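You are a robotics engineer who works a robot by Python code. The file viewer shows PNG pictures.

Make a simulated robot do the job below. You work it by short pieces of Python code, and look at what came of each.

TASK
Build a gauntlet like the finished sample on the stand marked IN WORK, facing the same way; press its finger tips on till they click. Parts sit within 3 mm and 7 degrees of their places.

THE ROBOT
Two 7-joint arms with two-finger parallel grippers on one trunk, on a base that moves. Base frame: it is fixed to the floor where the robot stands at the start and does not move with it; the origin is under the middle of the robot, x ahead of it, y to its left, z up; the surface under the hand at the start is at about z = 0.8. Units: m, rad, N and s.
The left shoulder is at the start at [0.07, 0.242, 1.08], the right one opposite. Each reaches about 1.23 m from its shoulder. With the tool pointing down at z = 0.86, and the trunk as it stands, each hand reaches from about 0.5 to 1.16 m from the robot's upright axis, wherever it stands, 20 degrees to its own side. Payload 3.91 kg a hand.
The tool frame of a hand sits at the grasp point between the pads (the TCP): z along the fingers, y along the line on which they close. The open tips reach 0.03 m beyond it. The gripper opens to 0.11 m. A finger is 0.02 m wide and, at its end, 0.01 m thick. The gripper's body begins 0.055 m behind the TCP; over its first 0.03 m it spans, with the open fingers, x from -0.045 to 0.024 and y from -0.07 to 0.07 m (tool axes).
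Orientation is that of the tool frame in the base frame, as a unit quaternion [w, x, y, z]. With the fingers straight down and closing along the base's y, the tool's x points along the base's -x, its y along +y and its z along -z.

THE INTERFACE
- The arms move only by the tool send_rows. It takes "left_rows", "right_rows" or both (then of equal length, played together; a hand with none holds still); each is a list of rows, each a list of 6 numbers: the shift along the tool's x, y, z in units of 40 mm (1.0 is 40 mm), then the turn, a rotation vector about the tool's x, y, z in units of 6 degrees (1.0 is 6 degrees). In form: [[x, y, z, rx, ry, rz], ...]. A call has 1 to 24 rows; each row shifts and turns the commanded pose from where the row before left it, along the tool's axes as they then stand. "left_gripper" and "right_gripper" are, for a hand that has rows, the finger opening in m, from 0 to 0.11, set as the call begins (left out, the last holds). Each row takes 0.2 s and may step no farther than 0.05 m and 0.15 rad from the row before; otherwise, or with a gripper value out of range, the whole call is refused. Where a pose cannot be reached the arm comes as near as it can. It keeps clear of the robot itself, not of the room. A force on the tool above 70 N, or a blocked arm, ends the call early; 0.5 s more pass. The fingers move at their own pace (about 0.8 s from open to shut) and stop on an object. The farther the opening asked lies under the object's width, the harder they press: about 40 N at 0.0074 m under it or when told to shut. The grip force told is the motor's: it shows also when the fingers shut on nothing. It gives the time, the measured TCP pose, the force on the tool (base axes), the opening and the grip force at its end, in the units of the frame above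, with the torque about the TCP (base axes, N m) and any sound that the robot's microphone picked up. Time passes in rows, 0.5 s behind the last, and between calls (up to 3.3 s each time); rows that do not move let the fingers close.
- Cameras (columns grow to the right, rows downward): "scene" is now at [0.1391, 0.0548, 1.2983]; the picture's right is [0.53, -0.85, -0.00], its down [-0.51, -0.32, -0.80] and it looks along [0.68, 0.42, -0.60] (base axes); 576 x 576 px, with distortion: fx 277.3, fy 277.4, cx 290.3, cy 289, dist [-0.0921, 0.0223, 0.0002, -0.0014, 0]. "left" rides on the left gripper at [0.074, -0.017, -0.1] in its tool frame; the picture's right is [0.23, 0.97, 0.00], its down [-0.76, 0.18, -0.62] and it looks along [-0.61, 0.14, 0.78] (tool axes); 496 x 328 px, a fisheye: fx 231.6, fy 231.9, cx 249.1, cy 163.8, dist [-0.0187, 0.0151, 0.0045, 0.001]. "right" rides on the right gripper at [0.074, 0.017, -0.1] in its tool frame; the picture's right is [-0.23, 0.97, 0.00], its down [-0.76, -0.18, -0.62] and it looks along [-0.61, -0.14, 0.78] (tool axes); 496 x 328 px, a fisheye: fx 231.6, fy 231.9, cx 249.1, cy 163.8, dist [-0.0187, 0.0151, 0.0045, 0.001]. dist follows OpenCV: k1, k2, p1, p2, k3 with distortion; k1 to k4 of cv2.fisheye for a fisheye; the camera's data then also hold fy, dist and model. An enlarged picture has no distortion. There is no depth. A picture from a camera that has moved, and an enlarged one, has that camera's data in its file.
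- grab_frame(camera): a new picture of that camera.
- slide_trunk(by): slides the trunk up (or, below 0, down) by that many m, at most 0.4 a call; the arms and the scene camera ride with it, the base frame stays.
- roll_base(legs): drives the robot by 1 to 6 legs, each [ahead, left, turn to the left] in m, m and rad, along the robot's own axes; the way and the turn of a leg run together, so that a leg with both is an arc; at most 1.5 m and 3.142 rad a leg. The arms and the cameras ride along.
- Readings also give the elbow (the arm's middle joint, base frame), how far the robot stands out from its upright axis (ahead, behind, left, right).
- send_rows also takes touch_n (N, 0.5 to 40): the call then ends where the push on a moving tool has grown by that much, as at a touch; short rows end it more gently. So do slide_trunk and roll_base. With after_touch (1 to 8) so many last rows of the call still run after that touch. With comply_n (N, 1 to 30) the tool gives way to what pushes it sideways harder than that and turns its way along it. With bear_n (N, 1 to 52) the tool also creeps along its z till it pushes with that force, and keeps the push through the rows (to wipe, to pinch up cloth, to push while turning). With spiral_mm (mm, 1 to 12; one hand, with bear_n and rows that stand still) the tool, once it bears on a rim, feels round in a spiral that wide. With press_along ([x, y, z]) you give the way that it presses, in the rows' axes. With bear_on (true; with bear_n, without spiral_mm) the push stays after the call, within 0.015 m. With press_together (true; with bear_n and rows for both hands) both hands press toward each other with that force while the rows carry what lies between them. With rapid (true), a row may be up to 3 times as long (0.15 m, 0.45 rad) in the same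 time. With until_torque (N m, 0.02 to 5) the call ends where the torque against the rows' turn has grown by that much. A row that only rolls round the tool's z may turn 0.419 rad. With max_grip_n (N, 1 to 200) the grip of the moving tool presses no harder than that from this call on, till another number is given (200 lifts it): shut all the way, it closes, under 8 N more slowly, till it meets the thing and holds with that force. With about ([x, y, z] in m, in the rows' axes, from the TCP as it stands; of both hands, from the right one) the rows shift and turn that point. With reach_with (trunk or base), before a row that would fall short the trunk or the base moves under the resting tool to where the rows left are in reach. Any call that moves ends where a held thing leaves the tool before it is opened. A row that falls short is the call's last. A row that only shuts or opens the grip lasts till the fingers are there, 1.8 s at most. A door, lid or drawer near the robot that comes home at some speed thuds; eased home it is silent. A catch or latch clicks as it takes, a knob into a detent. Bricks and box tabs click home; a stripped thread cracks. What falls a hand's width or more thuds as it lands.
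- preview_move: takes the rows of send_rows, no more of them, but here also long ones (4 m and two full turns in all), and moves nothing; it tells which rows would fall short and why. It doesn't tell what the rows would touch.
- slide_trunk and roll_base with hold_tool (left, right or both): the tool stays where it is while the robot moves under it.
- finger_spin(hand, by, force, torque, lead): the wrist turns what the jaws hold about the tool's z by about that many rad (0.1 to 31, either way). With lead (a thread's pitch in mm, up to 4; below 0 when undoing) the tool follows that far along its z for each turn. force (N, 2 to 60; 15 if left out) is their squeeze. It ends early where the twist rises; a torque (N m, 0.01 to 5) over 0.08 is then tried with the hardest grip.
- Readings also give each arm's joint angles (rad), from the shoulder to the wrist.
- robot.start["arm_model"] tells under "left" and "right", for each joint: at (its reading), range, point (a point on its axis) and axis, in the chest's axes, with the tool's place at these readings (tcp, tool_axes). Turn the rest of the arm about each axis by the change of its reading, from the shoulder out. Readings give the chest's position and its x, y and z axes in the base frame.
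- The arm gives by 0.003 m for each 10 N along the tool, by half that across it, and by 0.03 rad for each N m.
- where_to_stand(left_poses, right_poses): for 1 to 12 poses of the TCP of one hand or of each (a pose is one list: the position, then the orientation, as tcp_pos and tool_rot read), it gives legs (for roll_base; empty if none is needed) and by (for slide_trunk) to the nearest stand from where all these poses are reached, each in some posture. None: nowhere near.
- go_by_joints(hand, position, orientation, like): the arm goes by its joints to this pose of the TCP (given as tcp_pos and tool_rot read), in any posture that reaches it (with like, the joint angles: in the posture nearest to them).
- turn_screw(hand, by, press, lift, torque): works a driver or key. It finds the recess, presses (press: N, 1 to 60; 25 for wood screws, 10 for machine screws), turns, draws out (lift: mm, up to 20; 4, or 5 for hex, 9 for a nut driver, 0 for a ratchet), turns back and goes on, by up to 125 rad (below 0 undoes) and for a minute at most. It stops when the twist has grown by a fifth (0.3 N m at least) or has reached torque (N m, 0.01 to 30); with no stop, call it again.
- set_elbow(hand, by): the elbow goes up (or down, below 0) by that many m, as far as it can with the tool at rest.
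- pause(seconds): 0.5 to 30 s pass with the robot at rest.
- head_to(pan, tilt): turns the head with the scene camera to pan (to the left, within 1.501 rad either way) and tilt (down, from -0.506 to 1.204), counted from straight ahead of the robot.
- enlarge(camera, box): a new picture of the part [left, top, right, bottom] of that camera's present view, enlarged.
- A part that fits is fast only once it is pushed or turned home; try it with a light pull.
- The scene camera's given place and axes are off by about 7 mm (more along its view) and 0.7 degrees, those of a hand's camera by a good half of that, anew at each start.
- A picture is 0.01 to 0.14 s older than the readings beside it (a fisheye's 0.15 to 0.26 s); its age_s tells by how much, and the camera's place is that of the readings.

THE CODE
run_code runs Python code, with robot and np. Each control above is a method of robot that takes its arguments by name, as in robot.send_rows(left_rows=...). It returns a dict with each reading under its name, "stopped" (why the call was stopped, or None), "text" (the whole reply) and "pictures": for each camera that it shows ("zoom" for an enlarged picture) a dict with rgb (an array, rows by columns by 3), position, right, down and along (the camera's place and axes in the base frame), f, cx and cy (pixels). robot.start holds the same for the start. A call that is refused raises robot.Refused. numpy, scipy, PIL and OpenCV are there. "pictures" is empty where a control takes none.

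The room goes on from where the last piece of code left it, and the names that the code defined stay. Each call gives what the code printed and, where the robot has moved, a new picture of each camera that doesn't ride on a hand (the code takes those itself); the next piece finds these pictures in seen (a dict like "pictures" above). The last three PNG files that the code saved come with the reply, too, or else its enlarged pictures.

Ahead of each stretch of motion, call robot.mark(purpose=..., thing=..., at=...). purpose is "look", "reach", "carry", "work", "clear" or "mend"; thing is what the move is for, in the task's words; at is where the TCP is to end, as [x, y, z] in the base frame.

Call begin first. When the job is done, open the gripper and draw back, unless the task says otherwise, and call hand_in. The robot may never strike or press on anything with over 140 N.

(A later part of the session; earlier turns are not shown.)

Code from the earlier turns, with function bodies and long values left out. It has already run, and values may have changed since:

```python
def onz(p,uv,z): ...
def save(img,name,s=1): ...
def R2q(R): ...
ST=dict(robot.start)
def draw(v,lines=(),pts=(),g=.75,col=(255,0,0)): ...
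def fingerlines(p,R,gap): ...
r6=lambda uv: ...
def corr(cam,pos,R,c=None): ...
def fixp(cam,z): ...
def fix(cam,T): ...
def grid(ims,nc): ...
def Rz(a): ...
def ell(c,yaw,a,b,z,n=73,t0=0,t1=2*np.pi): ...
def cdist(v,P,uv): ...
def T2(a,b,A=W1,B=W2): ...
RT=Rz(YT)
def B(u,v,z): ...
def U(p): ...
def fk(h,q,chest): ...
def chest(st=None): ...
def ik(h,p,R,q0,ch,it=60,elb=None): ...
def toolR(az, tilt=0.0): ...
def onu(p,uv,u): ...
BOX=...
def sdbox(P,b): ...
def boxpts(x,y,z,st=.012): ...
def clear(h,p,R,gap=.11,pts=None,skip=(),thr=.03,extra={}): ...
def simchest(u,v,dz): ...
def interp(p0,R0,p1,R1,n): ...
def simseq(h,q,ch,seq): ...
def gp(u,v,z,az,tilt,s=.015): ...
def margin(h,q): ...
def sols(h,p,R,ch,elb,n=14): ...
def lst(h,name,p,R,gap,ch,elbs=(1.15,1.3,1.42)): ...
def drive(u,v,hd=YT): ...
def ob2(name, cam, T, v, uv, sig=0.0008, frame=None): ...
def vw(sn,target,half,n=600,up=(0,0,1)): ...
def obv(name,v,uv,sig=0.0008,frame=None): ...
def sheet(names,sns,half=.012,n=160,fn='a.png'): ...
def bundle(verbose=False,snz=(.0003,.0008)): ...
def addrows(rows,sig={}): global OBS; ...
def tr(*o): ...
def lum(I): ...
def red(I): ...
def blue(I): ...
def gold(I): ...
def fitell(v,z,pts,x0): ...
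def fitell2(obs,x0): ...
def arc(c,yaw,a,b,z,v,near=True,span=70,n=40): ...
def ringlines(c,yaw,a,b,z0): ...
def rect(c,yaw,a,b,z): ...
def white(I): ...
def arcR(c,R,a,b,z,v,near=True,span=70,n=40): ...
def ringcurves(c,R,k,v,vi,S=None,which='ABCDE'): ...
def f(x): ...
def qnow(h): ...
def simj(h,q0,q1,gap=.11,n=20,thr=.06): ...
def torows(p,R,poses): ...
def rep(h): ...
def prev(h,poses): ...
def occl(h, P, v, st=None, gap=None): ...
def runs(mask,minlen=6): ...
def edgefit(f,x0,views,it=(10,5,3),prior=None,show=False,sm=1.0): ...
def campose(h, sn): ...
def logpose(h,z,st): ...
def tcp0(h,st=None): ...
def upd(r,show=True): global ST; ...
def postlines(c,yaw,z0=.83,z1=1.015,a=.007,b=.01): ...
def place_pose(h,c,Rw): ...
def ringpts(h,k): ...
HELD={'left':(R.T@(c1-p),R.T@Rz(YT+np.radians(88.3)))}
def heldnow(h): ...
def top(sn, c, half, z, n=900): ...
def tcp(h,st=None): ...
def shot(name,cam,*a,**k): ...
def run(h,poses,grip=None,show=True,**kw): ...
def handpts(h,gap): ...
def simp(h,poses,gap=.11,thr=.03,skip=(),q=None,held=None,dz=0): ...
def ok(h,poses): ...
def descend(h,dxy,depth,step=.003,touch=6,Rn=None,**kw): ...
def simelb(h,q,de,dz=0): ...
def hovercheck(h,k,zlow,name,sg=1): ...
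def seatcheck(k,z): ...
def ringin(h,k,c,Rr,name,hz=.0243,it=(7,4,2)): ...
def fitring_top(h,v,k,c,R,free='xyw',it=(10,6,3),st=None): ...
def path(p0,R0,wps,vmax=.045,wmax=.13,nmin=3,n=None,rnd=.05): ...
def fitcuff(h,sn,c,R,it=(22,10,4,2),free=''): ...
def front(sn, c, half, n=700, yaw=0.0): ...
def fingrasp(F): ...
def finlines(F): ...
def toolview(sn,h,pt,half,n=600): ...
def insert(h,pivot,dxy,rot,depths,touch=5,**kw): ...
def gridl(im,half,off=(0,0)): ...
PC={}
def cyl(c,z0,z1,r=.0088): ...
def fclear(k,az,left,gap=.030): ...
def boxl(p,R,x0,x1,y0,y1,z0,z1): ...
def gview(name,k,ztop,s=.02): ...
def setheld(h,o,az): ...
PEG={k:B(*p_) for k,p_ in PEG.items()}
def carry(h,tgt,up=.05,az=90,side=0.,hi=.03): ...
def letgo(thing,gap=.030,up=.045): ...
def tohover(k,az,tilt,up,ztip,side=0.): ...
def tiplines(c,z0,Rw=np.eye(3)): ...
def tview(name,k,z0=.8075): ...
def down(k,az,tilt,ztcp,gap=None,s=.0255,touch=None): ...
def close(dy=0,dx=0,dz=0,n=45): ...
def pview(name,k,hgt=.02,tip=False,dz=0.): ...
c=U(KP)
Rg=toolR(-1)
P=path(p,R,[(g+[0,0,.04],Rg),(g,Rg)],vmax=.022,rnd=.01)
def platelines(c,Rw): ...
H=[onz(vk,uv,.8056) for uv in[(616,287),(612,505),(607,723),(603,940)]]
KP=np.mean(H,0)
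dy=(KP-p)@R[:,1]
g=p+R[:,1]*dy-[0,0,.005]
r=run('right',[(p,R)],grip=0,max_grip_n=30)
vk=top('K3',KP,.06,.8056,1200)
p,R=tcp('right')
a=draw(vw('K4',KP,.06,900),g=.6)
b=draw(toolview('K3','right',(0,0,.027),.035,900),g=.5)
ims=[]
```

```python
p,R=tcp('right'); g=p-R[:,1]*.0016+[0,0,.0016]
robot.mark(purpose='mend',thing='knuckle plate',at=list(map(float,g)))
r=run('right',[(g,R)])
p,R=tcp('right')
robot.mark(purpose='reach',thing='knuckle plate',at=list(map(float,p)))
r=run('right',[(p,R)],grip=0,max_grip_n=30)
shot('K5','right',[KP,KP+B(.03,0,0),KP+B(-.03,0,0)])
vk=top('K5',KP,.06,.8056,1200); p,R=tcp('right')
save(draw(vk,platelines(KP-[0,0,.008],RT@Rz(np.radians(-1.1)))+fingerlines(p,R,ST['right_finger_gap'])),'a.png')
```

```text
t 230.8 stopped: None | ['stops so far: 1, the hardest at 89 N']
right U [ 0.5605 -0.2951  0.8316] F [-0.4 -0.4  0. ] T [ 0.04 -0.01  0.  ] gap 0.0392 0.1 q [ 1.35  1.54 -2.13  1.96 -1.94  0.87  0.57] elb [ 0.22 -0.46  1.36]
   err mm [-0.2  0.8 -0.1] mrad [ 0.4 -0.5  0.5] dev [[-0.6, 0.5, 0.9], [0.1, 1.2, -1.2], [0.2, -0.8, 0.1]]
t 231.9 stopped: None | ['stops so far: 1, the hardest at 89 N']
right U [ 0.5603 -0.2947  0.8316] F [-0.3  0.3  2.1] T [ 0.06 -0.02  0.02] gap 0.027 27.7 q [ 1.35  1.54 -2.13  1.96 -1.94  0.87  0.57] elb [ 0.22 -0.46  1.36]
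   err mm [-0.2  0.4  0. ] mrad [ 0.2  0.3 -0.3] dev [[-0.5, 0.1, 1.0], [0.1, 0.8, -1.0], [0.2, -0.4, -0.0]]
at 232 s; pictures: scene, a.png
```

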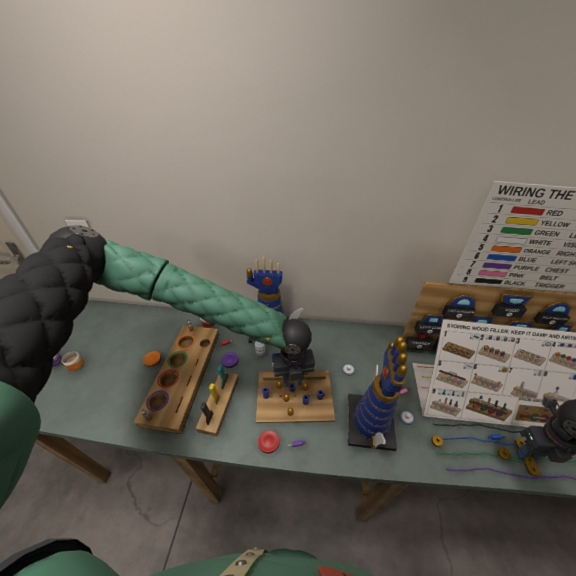

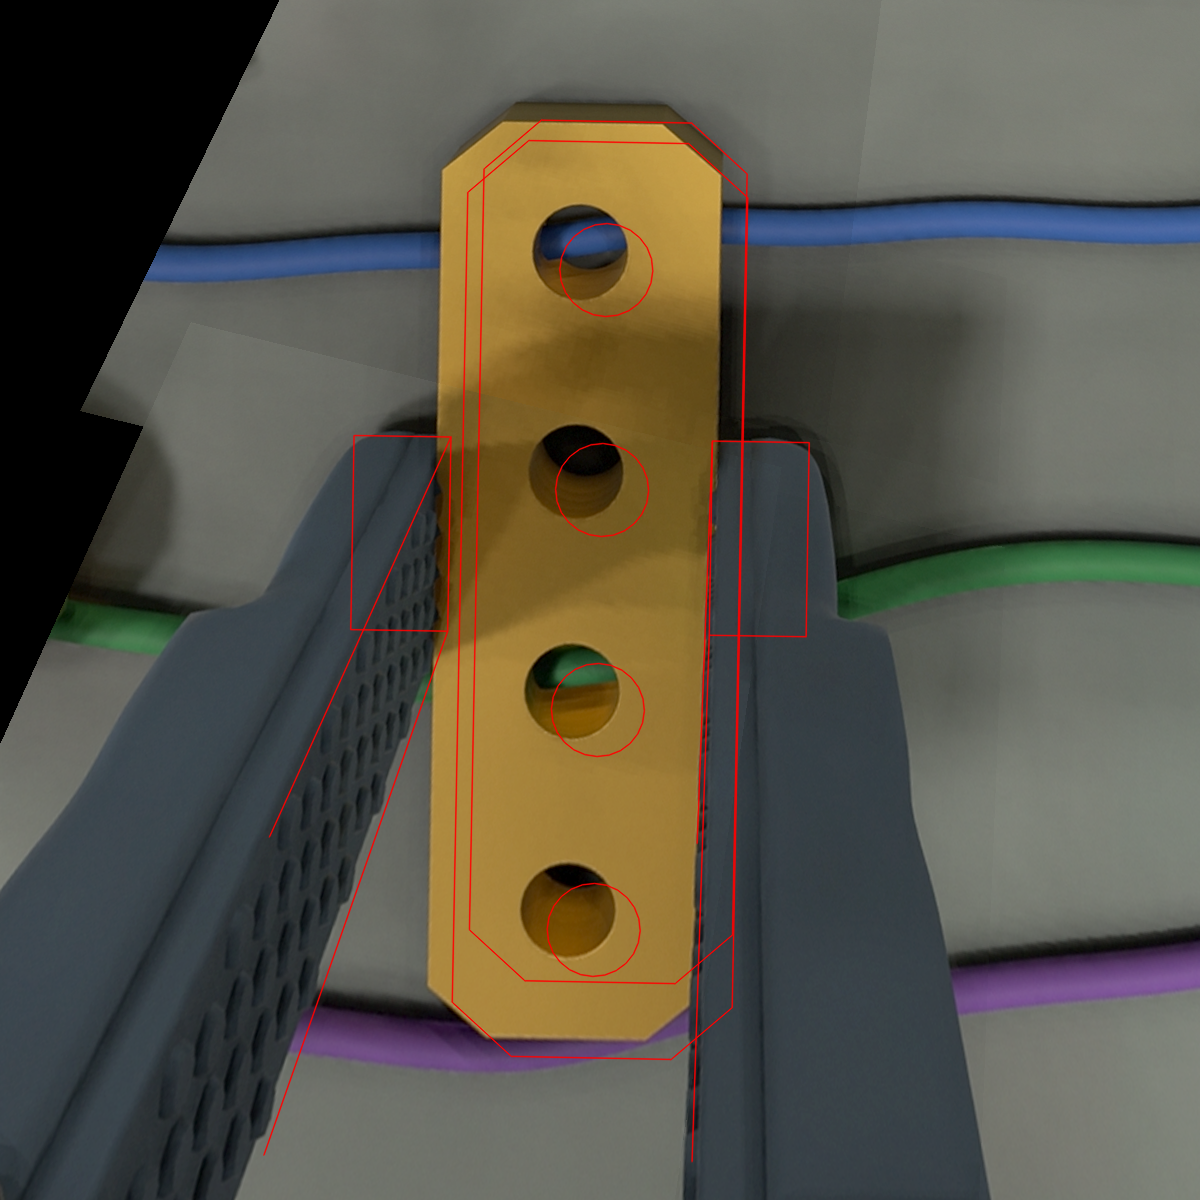

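```python
H=[onz(vk,uv,.8052) for uv in[(580,252),(576,471),(572,691),(568,910)]]; p,R=tcp('right')
cen=np.mean(H,0)-[0,0,.0075]; ax=H[0]-H[3]; print(np.linalg.norm(ax)); ax/=np.linalg.norm(ax); Rw=np.c_[ax,np.cross([0,0,1],ax),[0,0,1]]
HELD['right']=(R.T@(cen-p),R.T@Rw); print(np.round(HELD['right'][0]*1000,1),np.round(HELD['right'][1],3))
vq=front('Q5',B(.9415,.48,1.06),.085,900)
for k,uv in dict(I=(320.5,114),M=(437.5,59),R=(554,111),P=(671,161)).items(): PEG[k]=B(*onu(vq,uv,.9415)); print(k,np.round(U(PEG[k]),4))
pl=fk('left',qnow('left'),chest())[2]; print(np.round(U(np.array(pl)),3))
BOX['lhand']=(.64,.80,.29,.45,.84,1.17)
hp=np.array([[x,y,.034] for x in(-.05,0,.046) for y in(-.014,.014)])
for az in(90,-90):
    g,Rg=place_pose('right',B(.9412,.4713,1.148),RT@Rz(np.radians(az)))
    P=path(p,R,[(p+[0,0,.08],R),(B(.53,-.27,1.15),None),(B(.72,0,1.26),None),(B(.85,.25,1.25),None),(g+B(-.01,-.03,.035),Rg),(g,Rg)],rnd=.06)
    print(az,end=' '); simp('right',P,gap=.028,held=hp,thr=.05); print(ok('right',P))
save(np.zeros((8,8,3),np.uint8),'a.png')
```

```text
0.06602229543557925
[-2.4 -0.1 33.9] [[ 1.     0.002 -0.004]
 [ 0.002 -1.    -0.001]
 [-0.004  0.001 -1.   ]]
I [0.9415 0.5044 1.1234]
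M [0.9415 0.4823 1.1338]
R [0.9415 0.4603 1.1239]
P [0.9415 0.4382 1.1145]
[[0.175 0.471 1.39 ]
 [0.175 0.557 1.391]
 [0.314 0.638 1.374]
 [0.654 0.798 1.315]
 [0.692 0.663 1.23 ]
 [0.697 0.362 1.073]
 [0.697 0.362 1.018]]
90 26 rows; q [ 1.59  0.15 -1.64  1.33 -1.54  1.52 -0.4 ] margin 0.2 q6min 0.92 elb [0.72 0.03 1.4 ] {'fing-table': (25, 0), 'cam-card1': (24, 0), 'cam-card2': (38, 0), 'held-table': (21, 0), 'held-card0': (34, 0), 'body-wall': (29, 25), 'fing-pegs': (21, 25), 'wrist-wall': (39, 25), 'held-pegs': (18, 25), 'neck-wall': (48, 25), 'fore-wall': (46, 25)}
True
-90 25 rows; q [ 1.62  0.16 -1.68  1.34 -1.5   1.48  2.74] margin 0.2 q6min 0.93 elb [0.71 0.02 1.41] {'fing-table': (26, 0), 'cam-card1': (25, 0), 'cam-card2': (38, 0), 'held-table': (22, 0), 'held-card0': (34, 0), 'held-lhand': (49, 18), 'body-wall': (29, 24), 'fing-pegs': (21, 24), 'wrist-wall': (39, 24), 'held-pegs': (17, 24), 'neck-wall': (48, 24), 'fore-wall': (46, 24)}
True
at 232 s; pictures: scene, a.png
```

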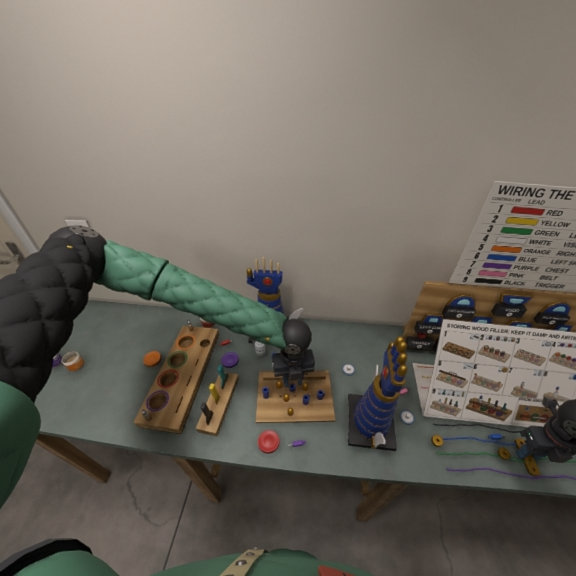

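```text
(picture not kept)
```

```python
g,Rg=place_pose('right',B(.9412,.4713,1.149),RT@Rz(np.radians(90)))
P=path(p,R,[(p+[0,0,.07],R),(B(.55,-.255,1.12),None),(B(.72,0,1.245),None),(B(.85,.25,1.235),None),(g+B(-.015,-.04,.028),Rg),(g,Rg)],rnd=.09)
simp('right',P,gap=.028,held=hp,thr=.05); assert ok('right',P); print(len(P))
robot.mark(purpose='carry',thing='knuckle plate',at=list(map(float,g)))
```

```text
24 rows; q [ 1.6   0.15 -1.66  1.33 -1.52  1.51 -0.4 ] margin 0.22 q6min 0.93 elb [0.72 0.03 1.4 ] {'fing-table': (26, 0), 'cam-card1': (25, 0), 'cam-card2': (38, 0), 'held-table': (22, 0), 'held-card0': (34, 0), 'fing-lhand': (48, 18), 'held-pegs': (18, 23), 'fing-pegs': (22, 23), 'body-wall': (29, 23), 'wrist-wall': (39, 23), 'neck-wall': (48, 23), 'fore-wall': (46, 23)}
24
at 232 s; pictures: scene
```

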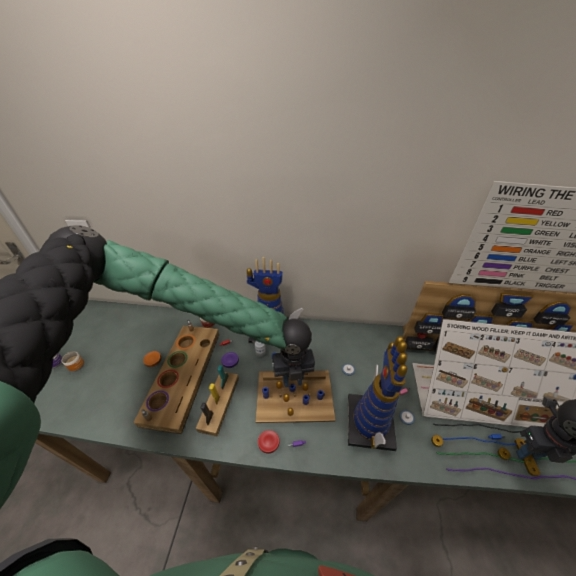

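```python
r=run('right',P)
def kview(name,dz=0.,zpl=None):
    p,R=tcp('right'); c,Rw=heldnow('right'); t=PEG['M']
    shot(name,'right',[c,c+Rw[:,0]*.035,c-Rw[:,0]*.035,PEG['I']-[0,0,.04]]); shot(name+'s','scene',[c,c+Rw[:,0]*.04,c-Rw[:,0]*.04])
    L=platelines(c,Rw); pl=lambda t:cyl(t,t[2]-.0025,1.0765+t[2]-PEG['M'][2] if 0 else t[2]-.02,.00375)+cyl(t,t[2],t[2],.002)
    cc=np.array([c[0],c[1],c[2]]); va=top(name,cc+B(0,.015,0),.065,c[2],1400); vb=front(name+'s',c-[0,0,.01],.065,1400)
    A=draw(va,L+sum([pl(PEG[k]+[0,0,dz]) for k in'IMRP'],[])); Bm=draw(vb,L+sum([pl(PEG[k]) for k in'IMRP'],[])+fingerlines(p,R,ST['right_finger_gap']))
    save(np.vstack([A[400:1000],Bm[300:1100]]),'a.png'); print('held',np.round(U(c),4),'x',np.round(U(Rw[:,0]),4),'z',np.round(U(Rw[:,2]),4))
    return va,vb
va,vb=kview('K6')
```

```text
t 237.9 stopped: None | ['stops so far: 1, the hardest at 89 N']
right U [0.9414 0.4741 1.1833] F [-0.9 -0.4 -1.1] T [0.01 0.02 0.01] gap 0.027 26.8 q [ 1.61  0.18 -1.64  1.39 -1.53  1.52 -0.37] elb [0.71 0.02 1.41]
   err mm [0.1 0.2 0.4] mrad [-1.7 -2.8  1. ] dev [[0.6, -0.5, -0.5], [-0.5, 0.7, 0.9], [-0.1, -0.2, -0.4]]
held [0.9414 0.4715 1.1494] x [-0.001   1.     -0.0017] z [-0.0028  0.0017  1.    ]
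at 238 s; pictures: scene, a.png
```

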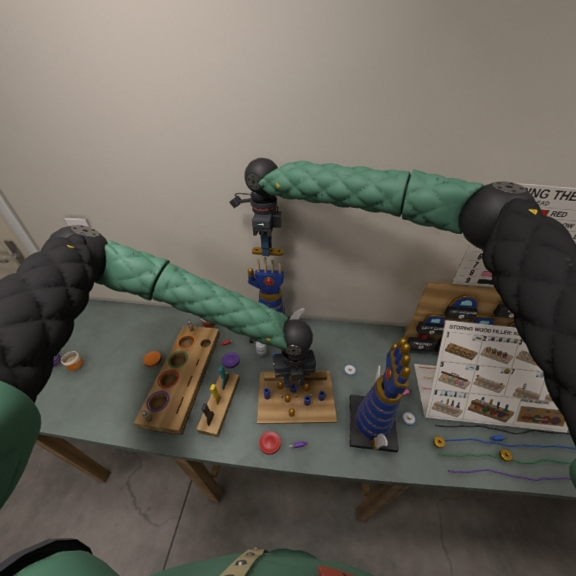

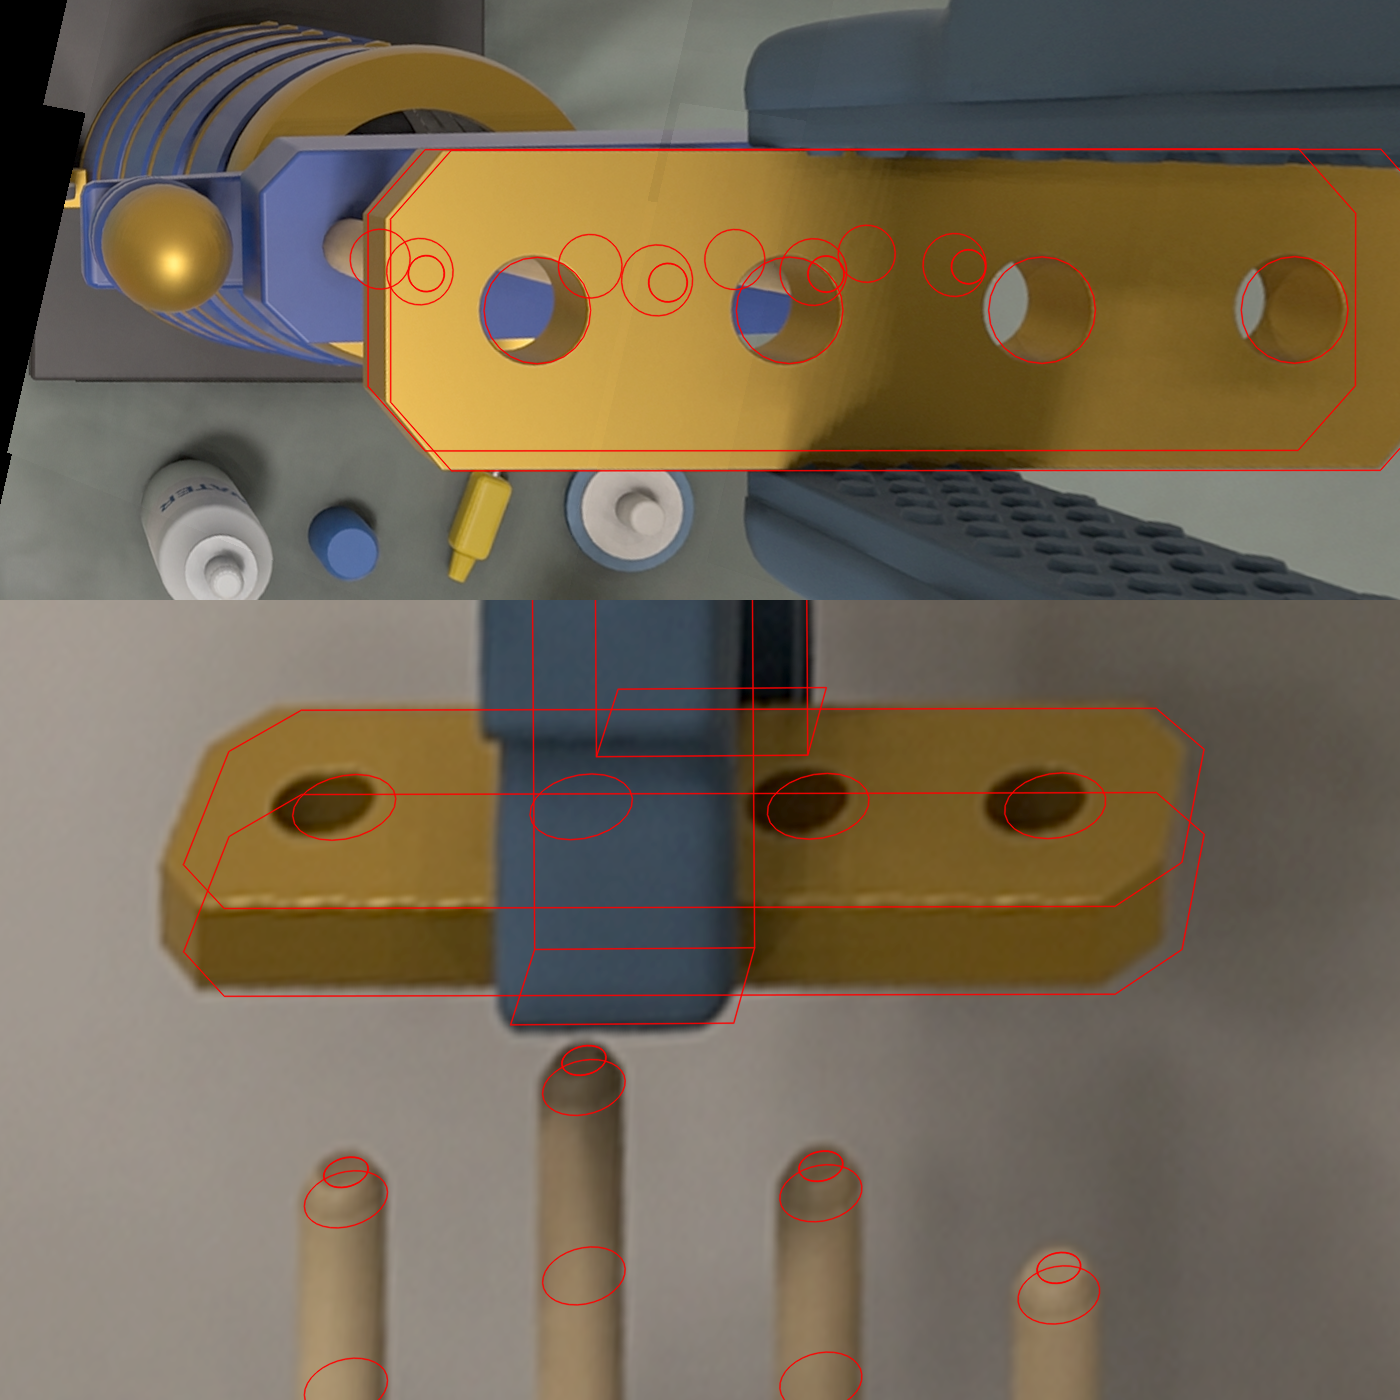

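```python
c,Rw=heldnow('right')
robot.mark(purpose='carry',thing='knuckle plate',at=list(map(float,tcp('right')[0]-[0,0,.073])))
r=insert('right',c,(.0006,-.0019),(0.05,0.1,.44),np.r_[.004,np.linspace(.009,.074,14)],touch=6)
va,vb=kview('K7')
```

```text
t 241.3 stopped: None | ['stops so far: 1, the hardest at 89 N']
right U [0.9428 0.4717 1.1088] F [-0.4  0.   1.9] T [0.05 0.07 0.  ] gap 0.027 26.9 q [ 1.54  0.18 -1.68  1.37 -1.59  1.45 -0.39] elb [0.71 0.02 1.37]
   err mm [ 0.8 -0.4 -0.5] mrad [-1.2  0.3  1.1] dev [[0.3, -0.7, -0.5], [1.2, -0.2, -0.5], [-0.8, 0.4, 0.5]]
held [0.9428 0.4691 1.0749] x [-0.0098  0.9999 -0.002 ] z [-0.0008  0.002   1.    ]
at 241 s; pictures: scene, a.png
```

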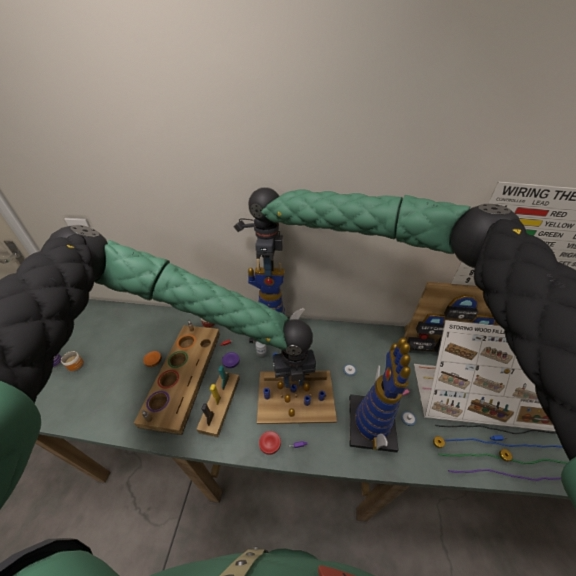

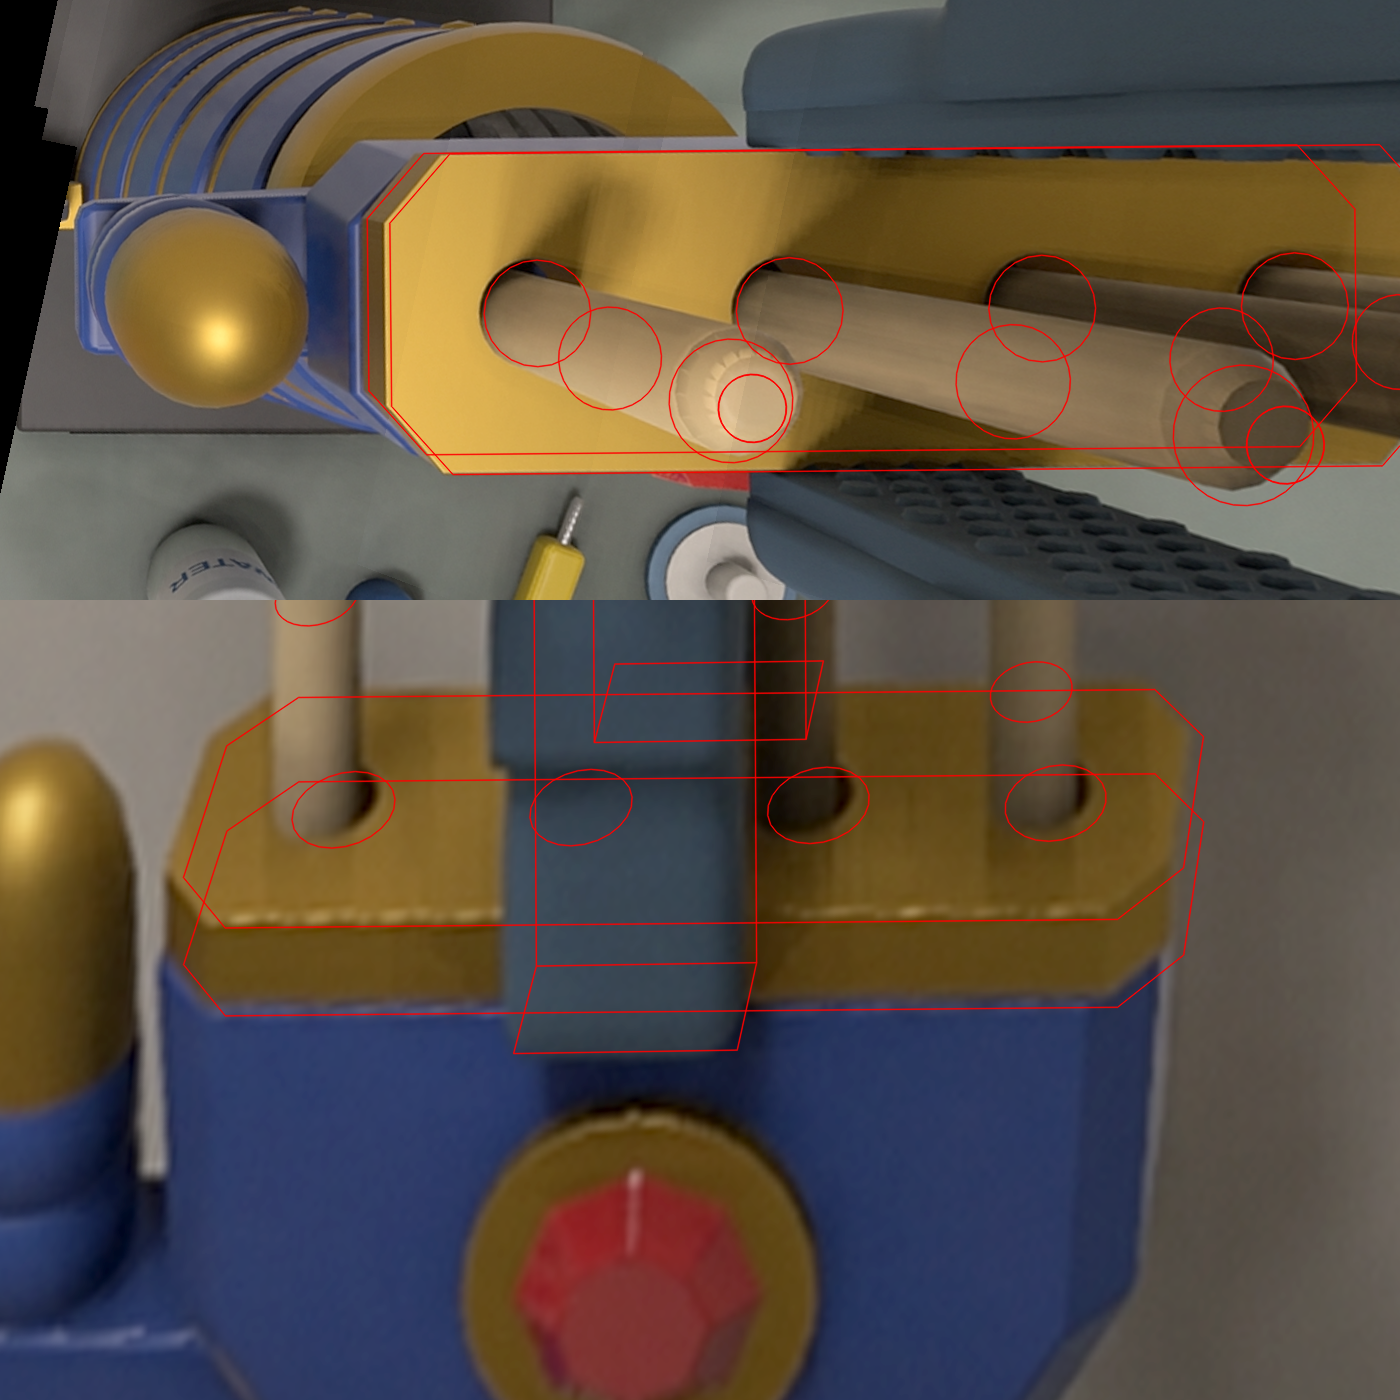

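```python
p,R=tcp('right'); g=B(.72,-.02,1.27)
P=path(p,R,[(p+[0,0,.105],R),(B(.86,.28,1.245),None),(g,toolR(45))],rnd=.025)
simp('right',P,gap=.042,thr=.05); assert ok('right',P); print(np.round([U(a[0]) for a in P[:6]],3))
robot.mark(purpose='clear',thing='knuckle plate',at=list(map(float,g)))
run('right',[(p,R)],grip=.042); HELD['right']=None
p,R=tcp('right'); P=path(p,R,[(p+[0,0,.105],R),(B(.86,.28,1.245),None),(g,toolR(45))],rnd=.025)
r=run('right',P)
del BOX['lhand']; BOX['palm']=(.922,.956,.425,.518,1.0,1.085)
shot('Q6','scene',[B(.9425,.4708,1.03),B(.9425,.4708,1.1),B(.9425,.52,1.06)])
def uview(name,k,ztop):
    p,R=tcp('left'); c=np.array([PC[k][0],PC[k][1],ztop]); shot(name,'left',[c-[0,0,.008]])
    v=top(name,c,.032,ztop,800); n=int(k[0])
    return v,draw(v,cyl(c,ztop-.01*n,ztop,.0088)+cyl(c,ztop,ztop,.0055)+fingerlines(p,R,ST['left_finger_gap']))
v,a=uview('G7','2a',.8275)
save(np.hstack([a,draw(front('Q6',B(.9415,.48,1.06),.085,800),pts=list(PEG.values()))]),'a.png')
```

```text
17 rows; q [ 1.75  1.2  -1.62  2.17 -1.46  1.63  0.19] margin 0.34 q6min 1.46 elb [ 0.41 -0.41  1.42] {'fing-wall': (48, 0), 'fing-palm': (17, 0), 'fing-thumb': (36, 0), 'fing-pegs': (15, 0), 'body-wall': (27, 0), 'body-pegs': (45, 0), 'neck-wall': (46, 0), 'wrist-wall': (37, 0), 'fore-wall': (44, 0)}
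[[0.943 0.472 1.123]
 [0.943 0.472 1.151]
 [0.943 0.471 1.194]
 [0.931 0.444 1.218]
 [0.914 0.405 1.225]
 [0.897 0.366 1.231]]
t 242.9 stopped: None | ['stops so far: 1, the hardest at 89 N']
right U [0.9428 0.4707 1.1083] F [ 0.2 -0.9 -0.3] T [0.03 0.01 0.01] gap 0.0419 0.0 q [ 1.54  0.18 -1.68  1.37 -1.59  1.45 -0.39] elb [0.71 0.02 1.37]
   err mm [ 0.  -1.  -0.5] mrad [-0.7  0.7  0.4] dev [[0.9, -1.8, -0.3], [-0.9, -0.2, -0.6], [-0.0, 1.0, 0.5]]
t 247.4 stopped: None | ['stops so far: 1, the hardest at 89 N']
right U [ 0.7157 -0.0203  1.2698] F [-0.7 -0.4  0.8] T [ 0.01 -0.   -0.04] gap 0.0419 0.2 q [ 1.76  1.21 -1.62  2.19 -1.44  1.63  0.2 ] elb [ 0.4  -0.41  1.43]
   err mm [-4.3 -0.3 -0.2] mrad [ 2.7  0.8 -0.3] dev [[0.1, -0.9, 0.3], [-0.1, 0.9, -0.3]]
at 247 s; pictures: scene, a.png
```

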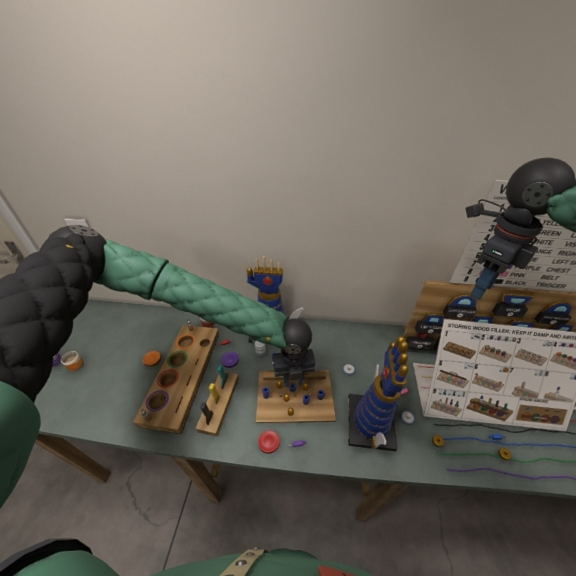

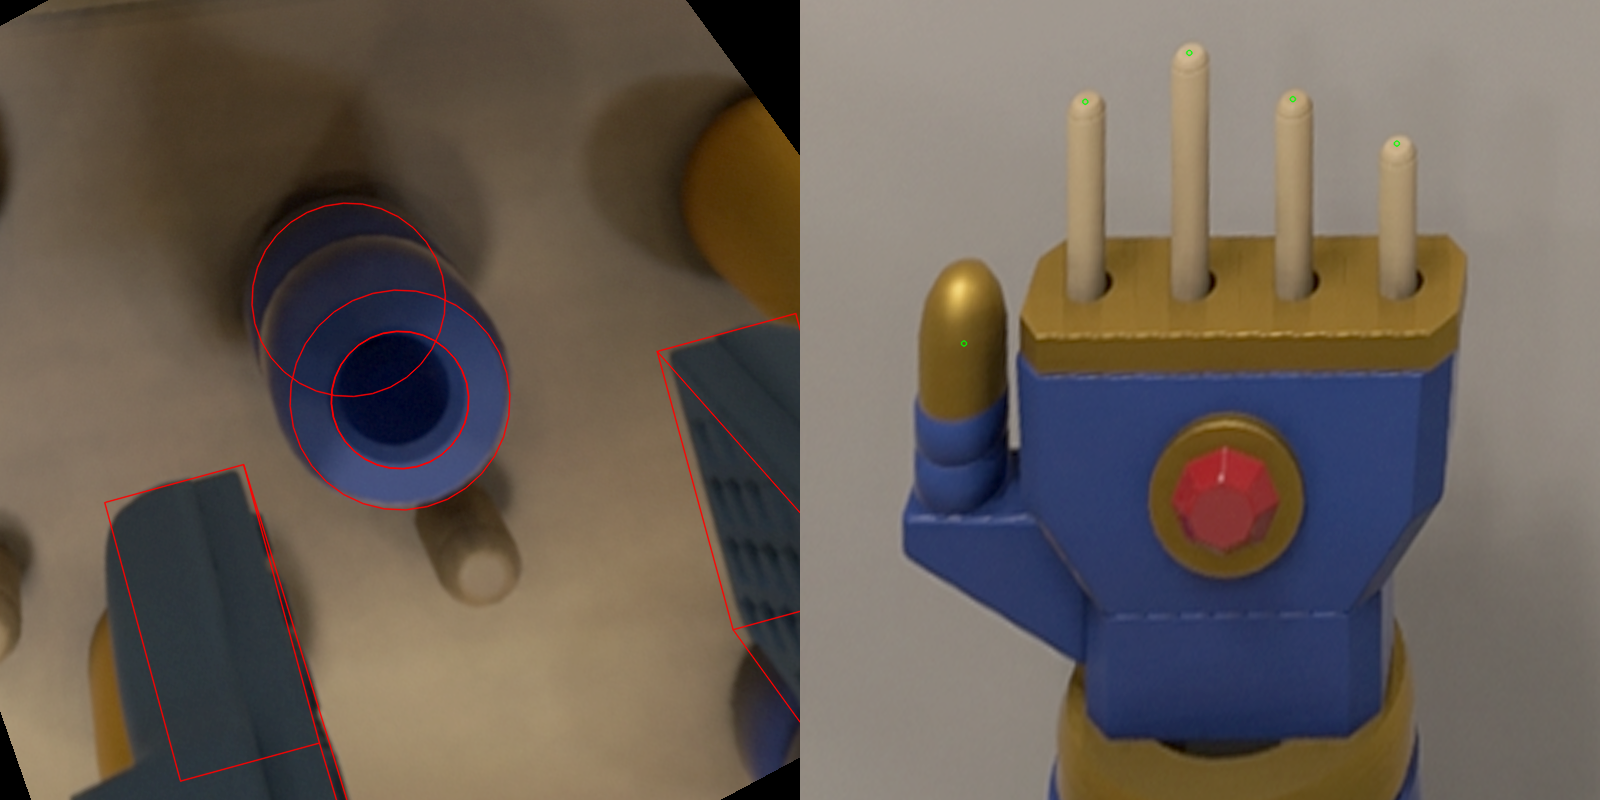

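```python
PC['2a']=onz(v,(399,396),.8275)
robot.mark(purpose='reach',thing='little finger tube',at=list(map(float,[*PC['2a'][:2],.843])))
r=down('2a',15,0,.843)
v,a=uview('G8','2a',.8275); save(a,'a.png')
p,R=tcp('left'); print('in tool',np.round(R.T@(PC['2a']-p)*1000,1))
```

```text
t 248.6 stopped: None | ['stops so far: 1, the hardest at 89 N']
left U [0.7042 0.3687 0.8431] F [ 1.1 -0.4 -0.1] T [-0.04  0.03 -0.02] gap 0.0298 0.1 q [ 1.4   0.51 -2.09  1.92 -1.96  1.07  1.82] elb [0.65 0.8  1.29]
   err mm [-0.1 -0.4  0.1] mrad [1.4 2.7 2.8] dev [[-1.1, -0.1, 1.2], [0.8, -0.8, -0.9], [0.1, 0.4, -0.1]]
in tool [ 0.3 -0.3 15.6]
at 249 s; pictures: scene, a.png
```

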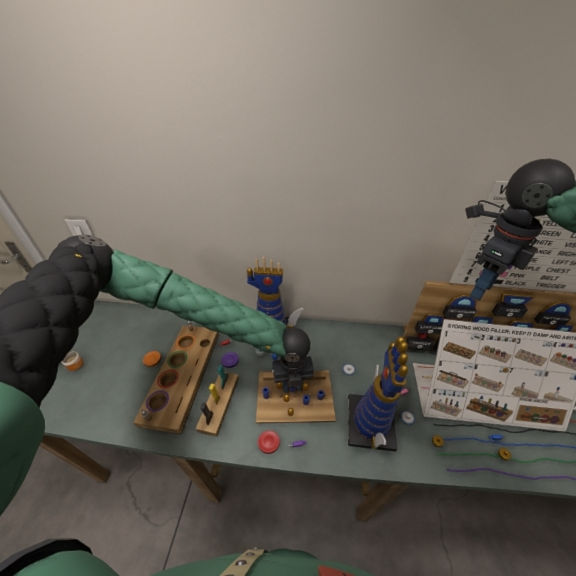

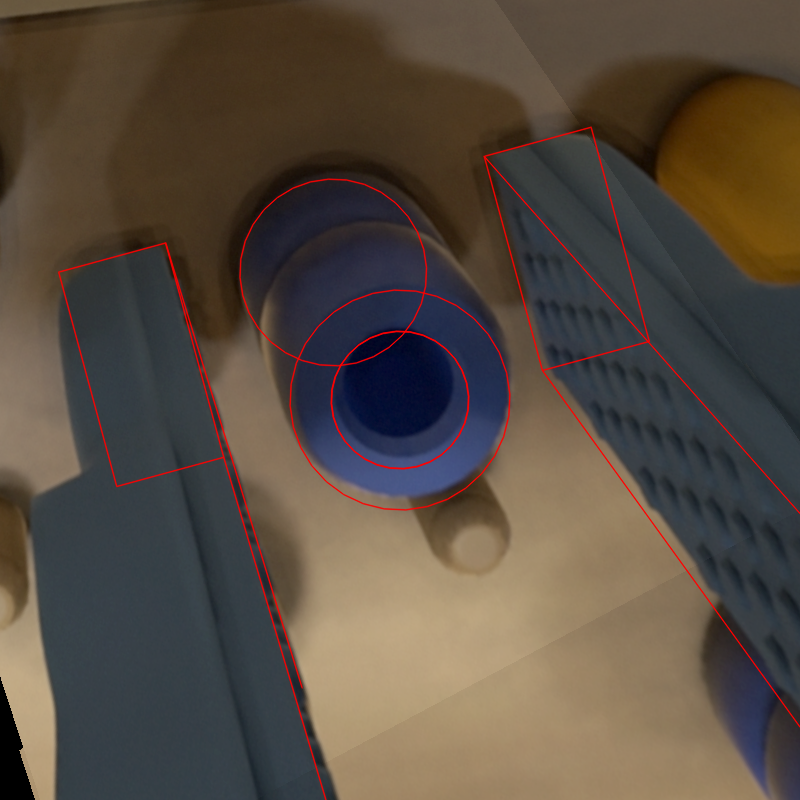

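```python
def take(k,az,top_pt,hgt,peg,thing,n=25,dy=None,dz=0,side=0.,tip=False,hov=.012,up=.055):
    p,R=tcp('left'); o=R.T@(top_pt-[0,0,hgt]-p); print('in tool',np.round(o*1000,1))
    dy=o[1] if dy is None else dy
    r=close(dy=dy,dz=dz,n=n); assert not r['stopped'] and .015<ST['left_finger_gap']<.02
    setheld('left',(o[0],0,o[2]+dz),az)
    P=carry('left',PEG[peg]+[0,0,hov],side=side,up=up,hi=.032)
    simp('left',P,gap=.018,skip=('tray',)); assert ok('left',P)
    robot.mark(purpose='carry',thing=thing,at=list(map(float,P[-1][0])))
    return run('left',P)
for k,du in dict(I=.0003,M=.0004,R=.0006,P=.0008).items(): PEG[k]=PEG[k]+B(du-.0005,-.0003,0)
r=take('2a',15,onz(v,(402,390),.8275),.02,'P','little finger tube',hov=.014)
va,vb=pview('H7','P',dz=.002)
```

```text
in tool [ 1.   0.1 35.6]
t 250.3 stopped: None | ['stops so far: 1, the hardest at 89 N']
left U [0.7039 0.3683 0.8424] F [-0.4  0.7 -0.7] T [ 0.01  0.02 -0.01] gap 0.0181 23.9 q [ 1.4   0.51 -2.09  1.92 -1.97  1.07  1.82] elb [0.65 0.81 1.29]
   err mm [-0.3 -0.3 -0.7] mrad [ 0.  -2.2  0.6] dev [[-0.6, 0.2, -0.1], [-0.1, -0.8, -1.3], [0.3, 0.3, 0.7]]
15 rows; q [ 1.71  0.59 -1.84  1.61 -1.45  1.37  2.57] margin 0.41 q6min 1.07 elb [0.64 0.83 1.45] {'fing-table': (26, 0), 'fing-pegs': (4, 14), 'body-wall': (28, 14)}
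t 253.7 stopped: None | ['stops so far: 1, the hardest at 89 N']
left U [0.9429 0.4375 1.1647] F [-0.2  0.1  0.4] T [0.03 0.01 0.01] gap 0.0181 23.4 q [ 1.72  0.59 -1.83  1.63 -1.46  1.38  2.59] elb [0.64 0.84 1.45]
   err mm [1.  0.6 0.6] mrad [-2.6  0.1 -1.1] dev [[-0.5, 0.6, 0.2], [1.4, -0.0, 0.4], [-1.0, -0.6, -0.6]]
held-peg mm [ 1.   0.5 14.6] axis [0.    0.003 1.   ]
at 254 s; pictures: scene, a.png
```

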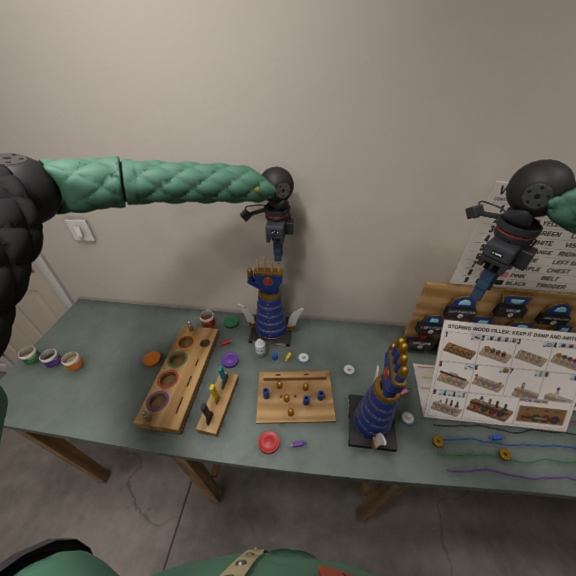

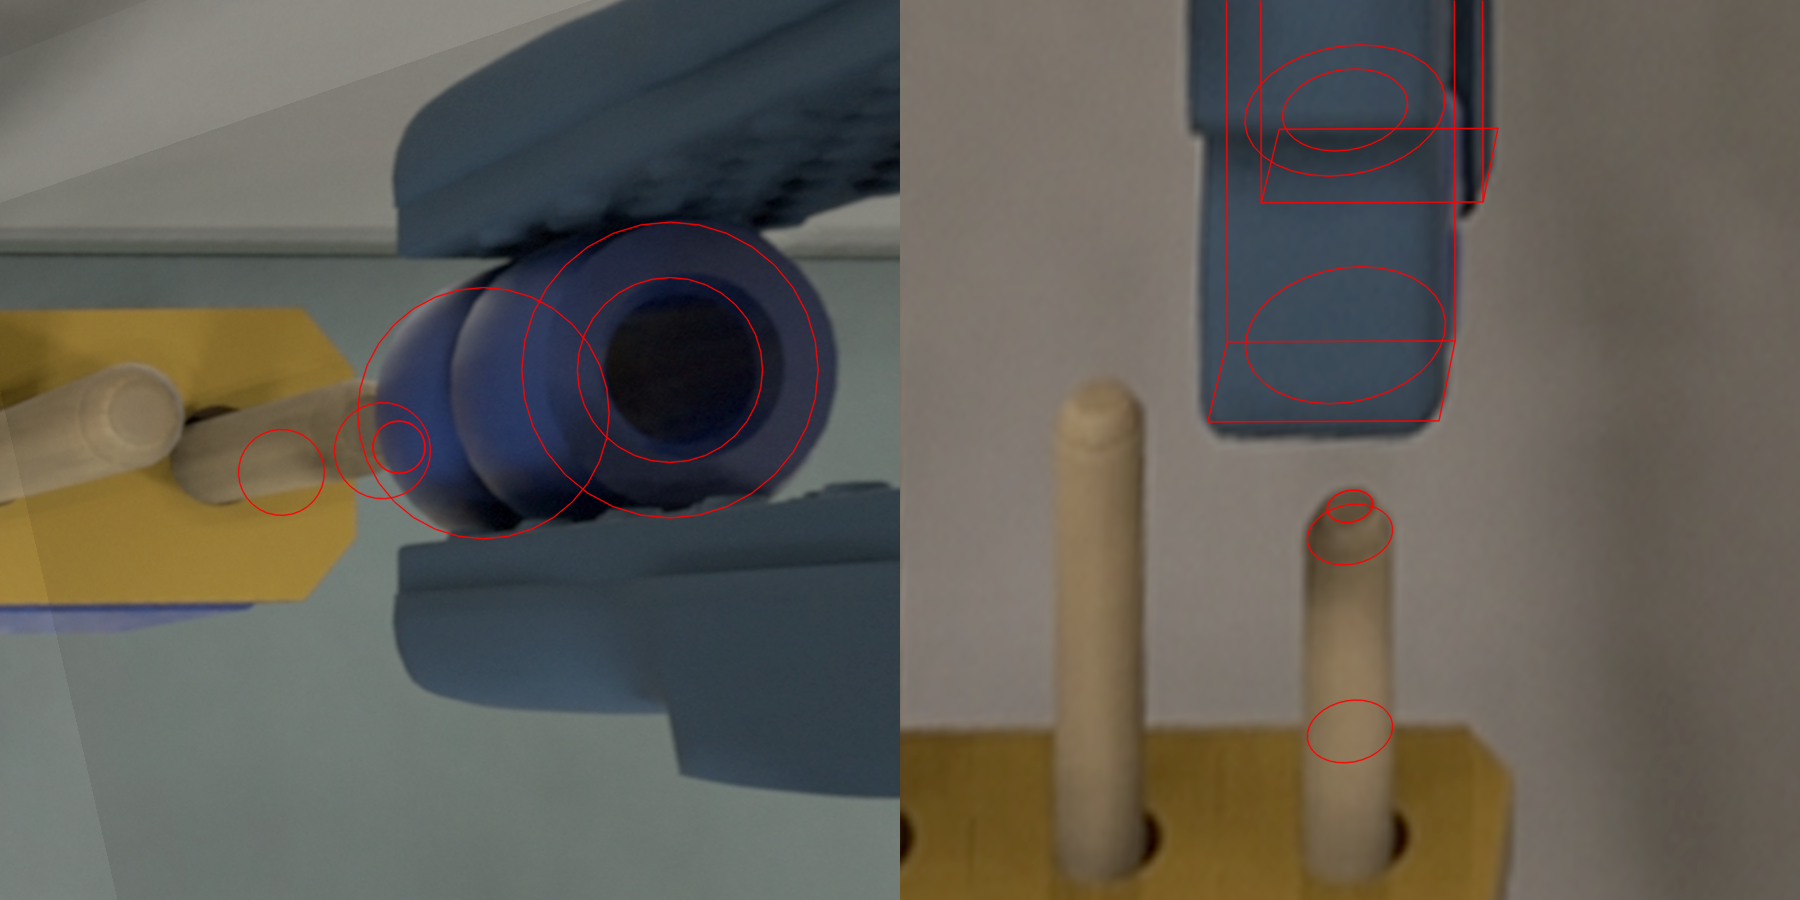

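```python
def slide(du,dv,total,thing,touch=6,rot=(0,0,0)):
    c,Rw=heldnow('left'); robot.mark(purpose='carry',thing=thing,at=list(map(float,tcp('left')[0]-[0,0,total])))
    r=insert('left',c,(du,dv),rot,np.r_[.004,np.linspace(.009,total,int(np.ceil((total-.009)/.0048))+1)],touch=touch)
    print('held',np.round(U(heldnow('left')[0]),4)); return r
r=slide(.0007,.0012,.0455,'little finger tube')
va,vb=pview('H8','P',dz=.002)
```

```text
t 256.1 stopped: None | ['stops so far: 1, the hardest at 89 N']
left U [0.9434 0.4379 1.1192] F [-0.2  1.1  1.7] T [0.1  0.03 0.  ] gap 0.0181 23.3 q [ 1.68  0.58 -1.86  1.62 -1.5   1.33  2.59] elb [0.64 0.83 1.43]
   err mm [-0.1 -0.8 -0. ] mrad [-0.1  0.1 -0.6] dev [[-0.3, -1.1, 0.8], [0.0, -0.4, -0.8], [0.1, 0.8, 0.0]]
held [0.9434 0.4388 1.0836]
held-peg mm [  1.6   0.9 -30.9] axis [0.    0.003 1.   ]
at 256 s; pictures: scene, a.png
```

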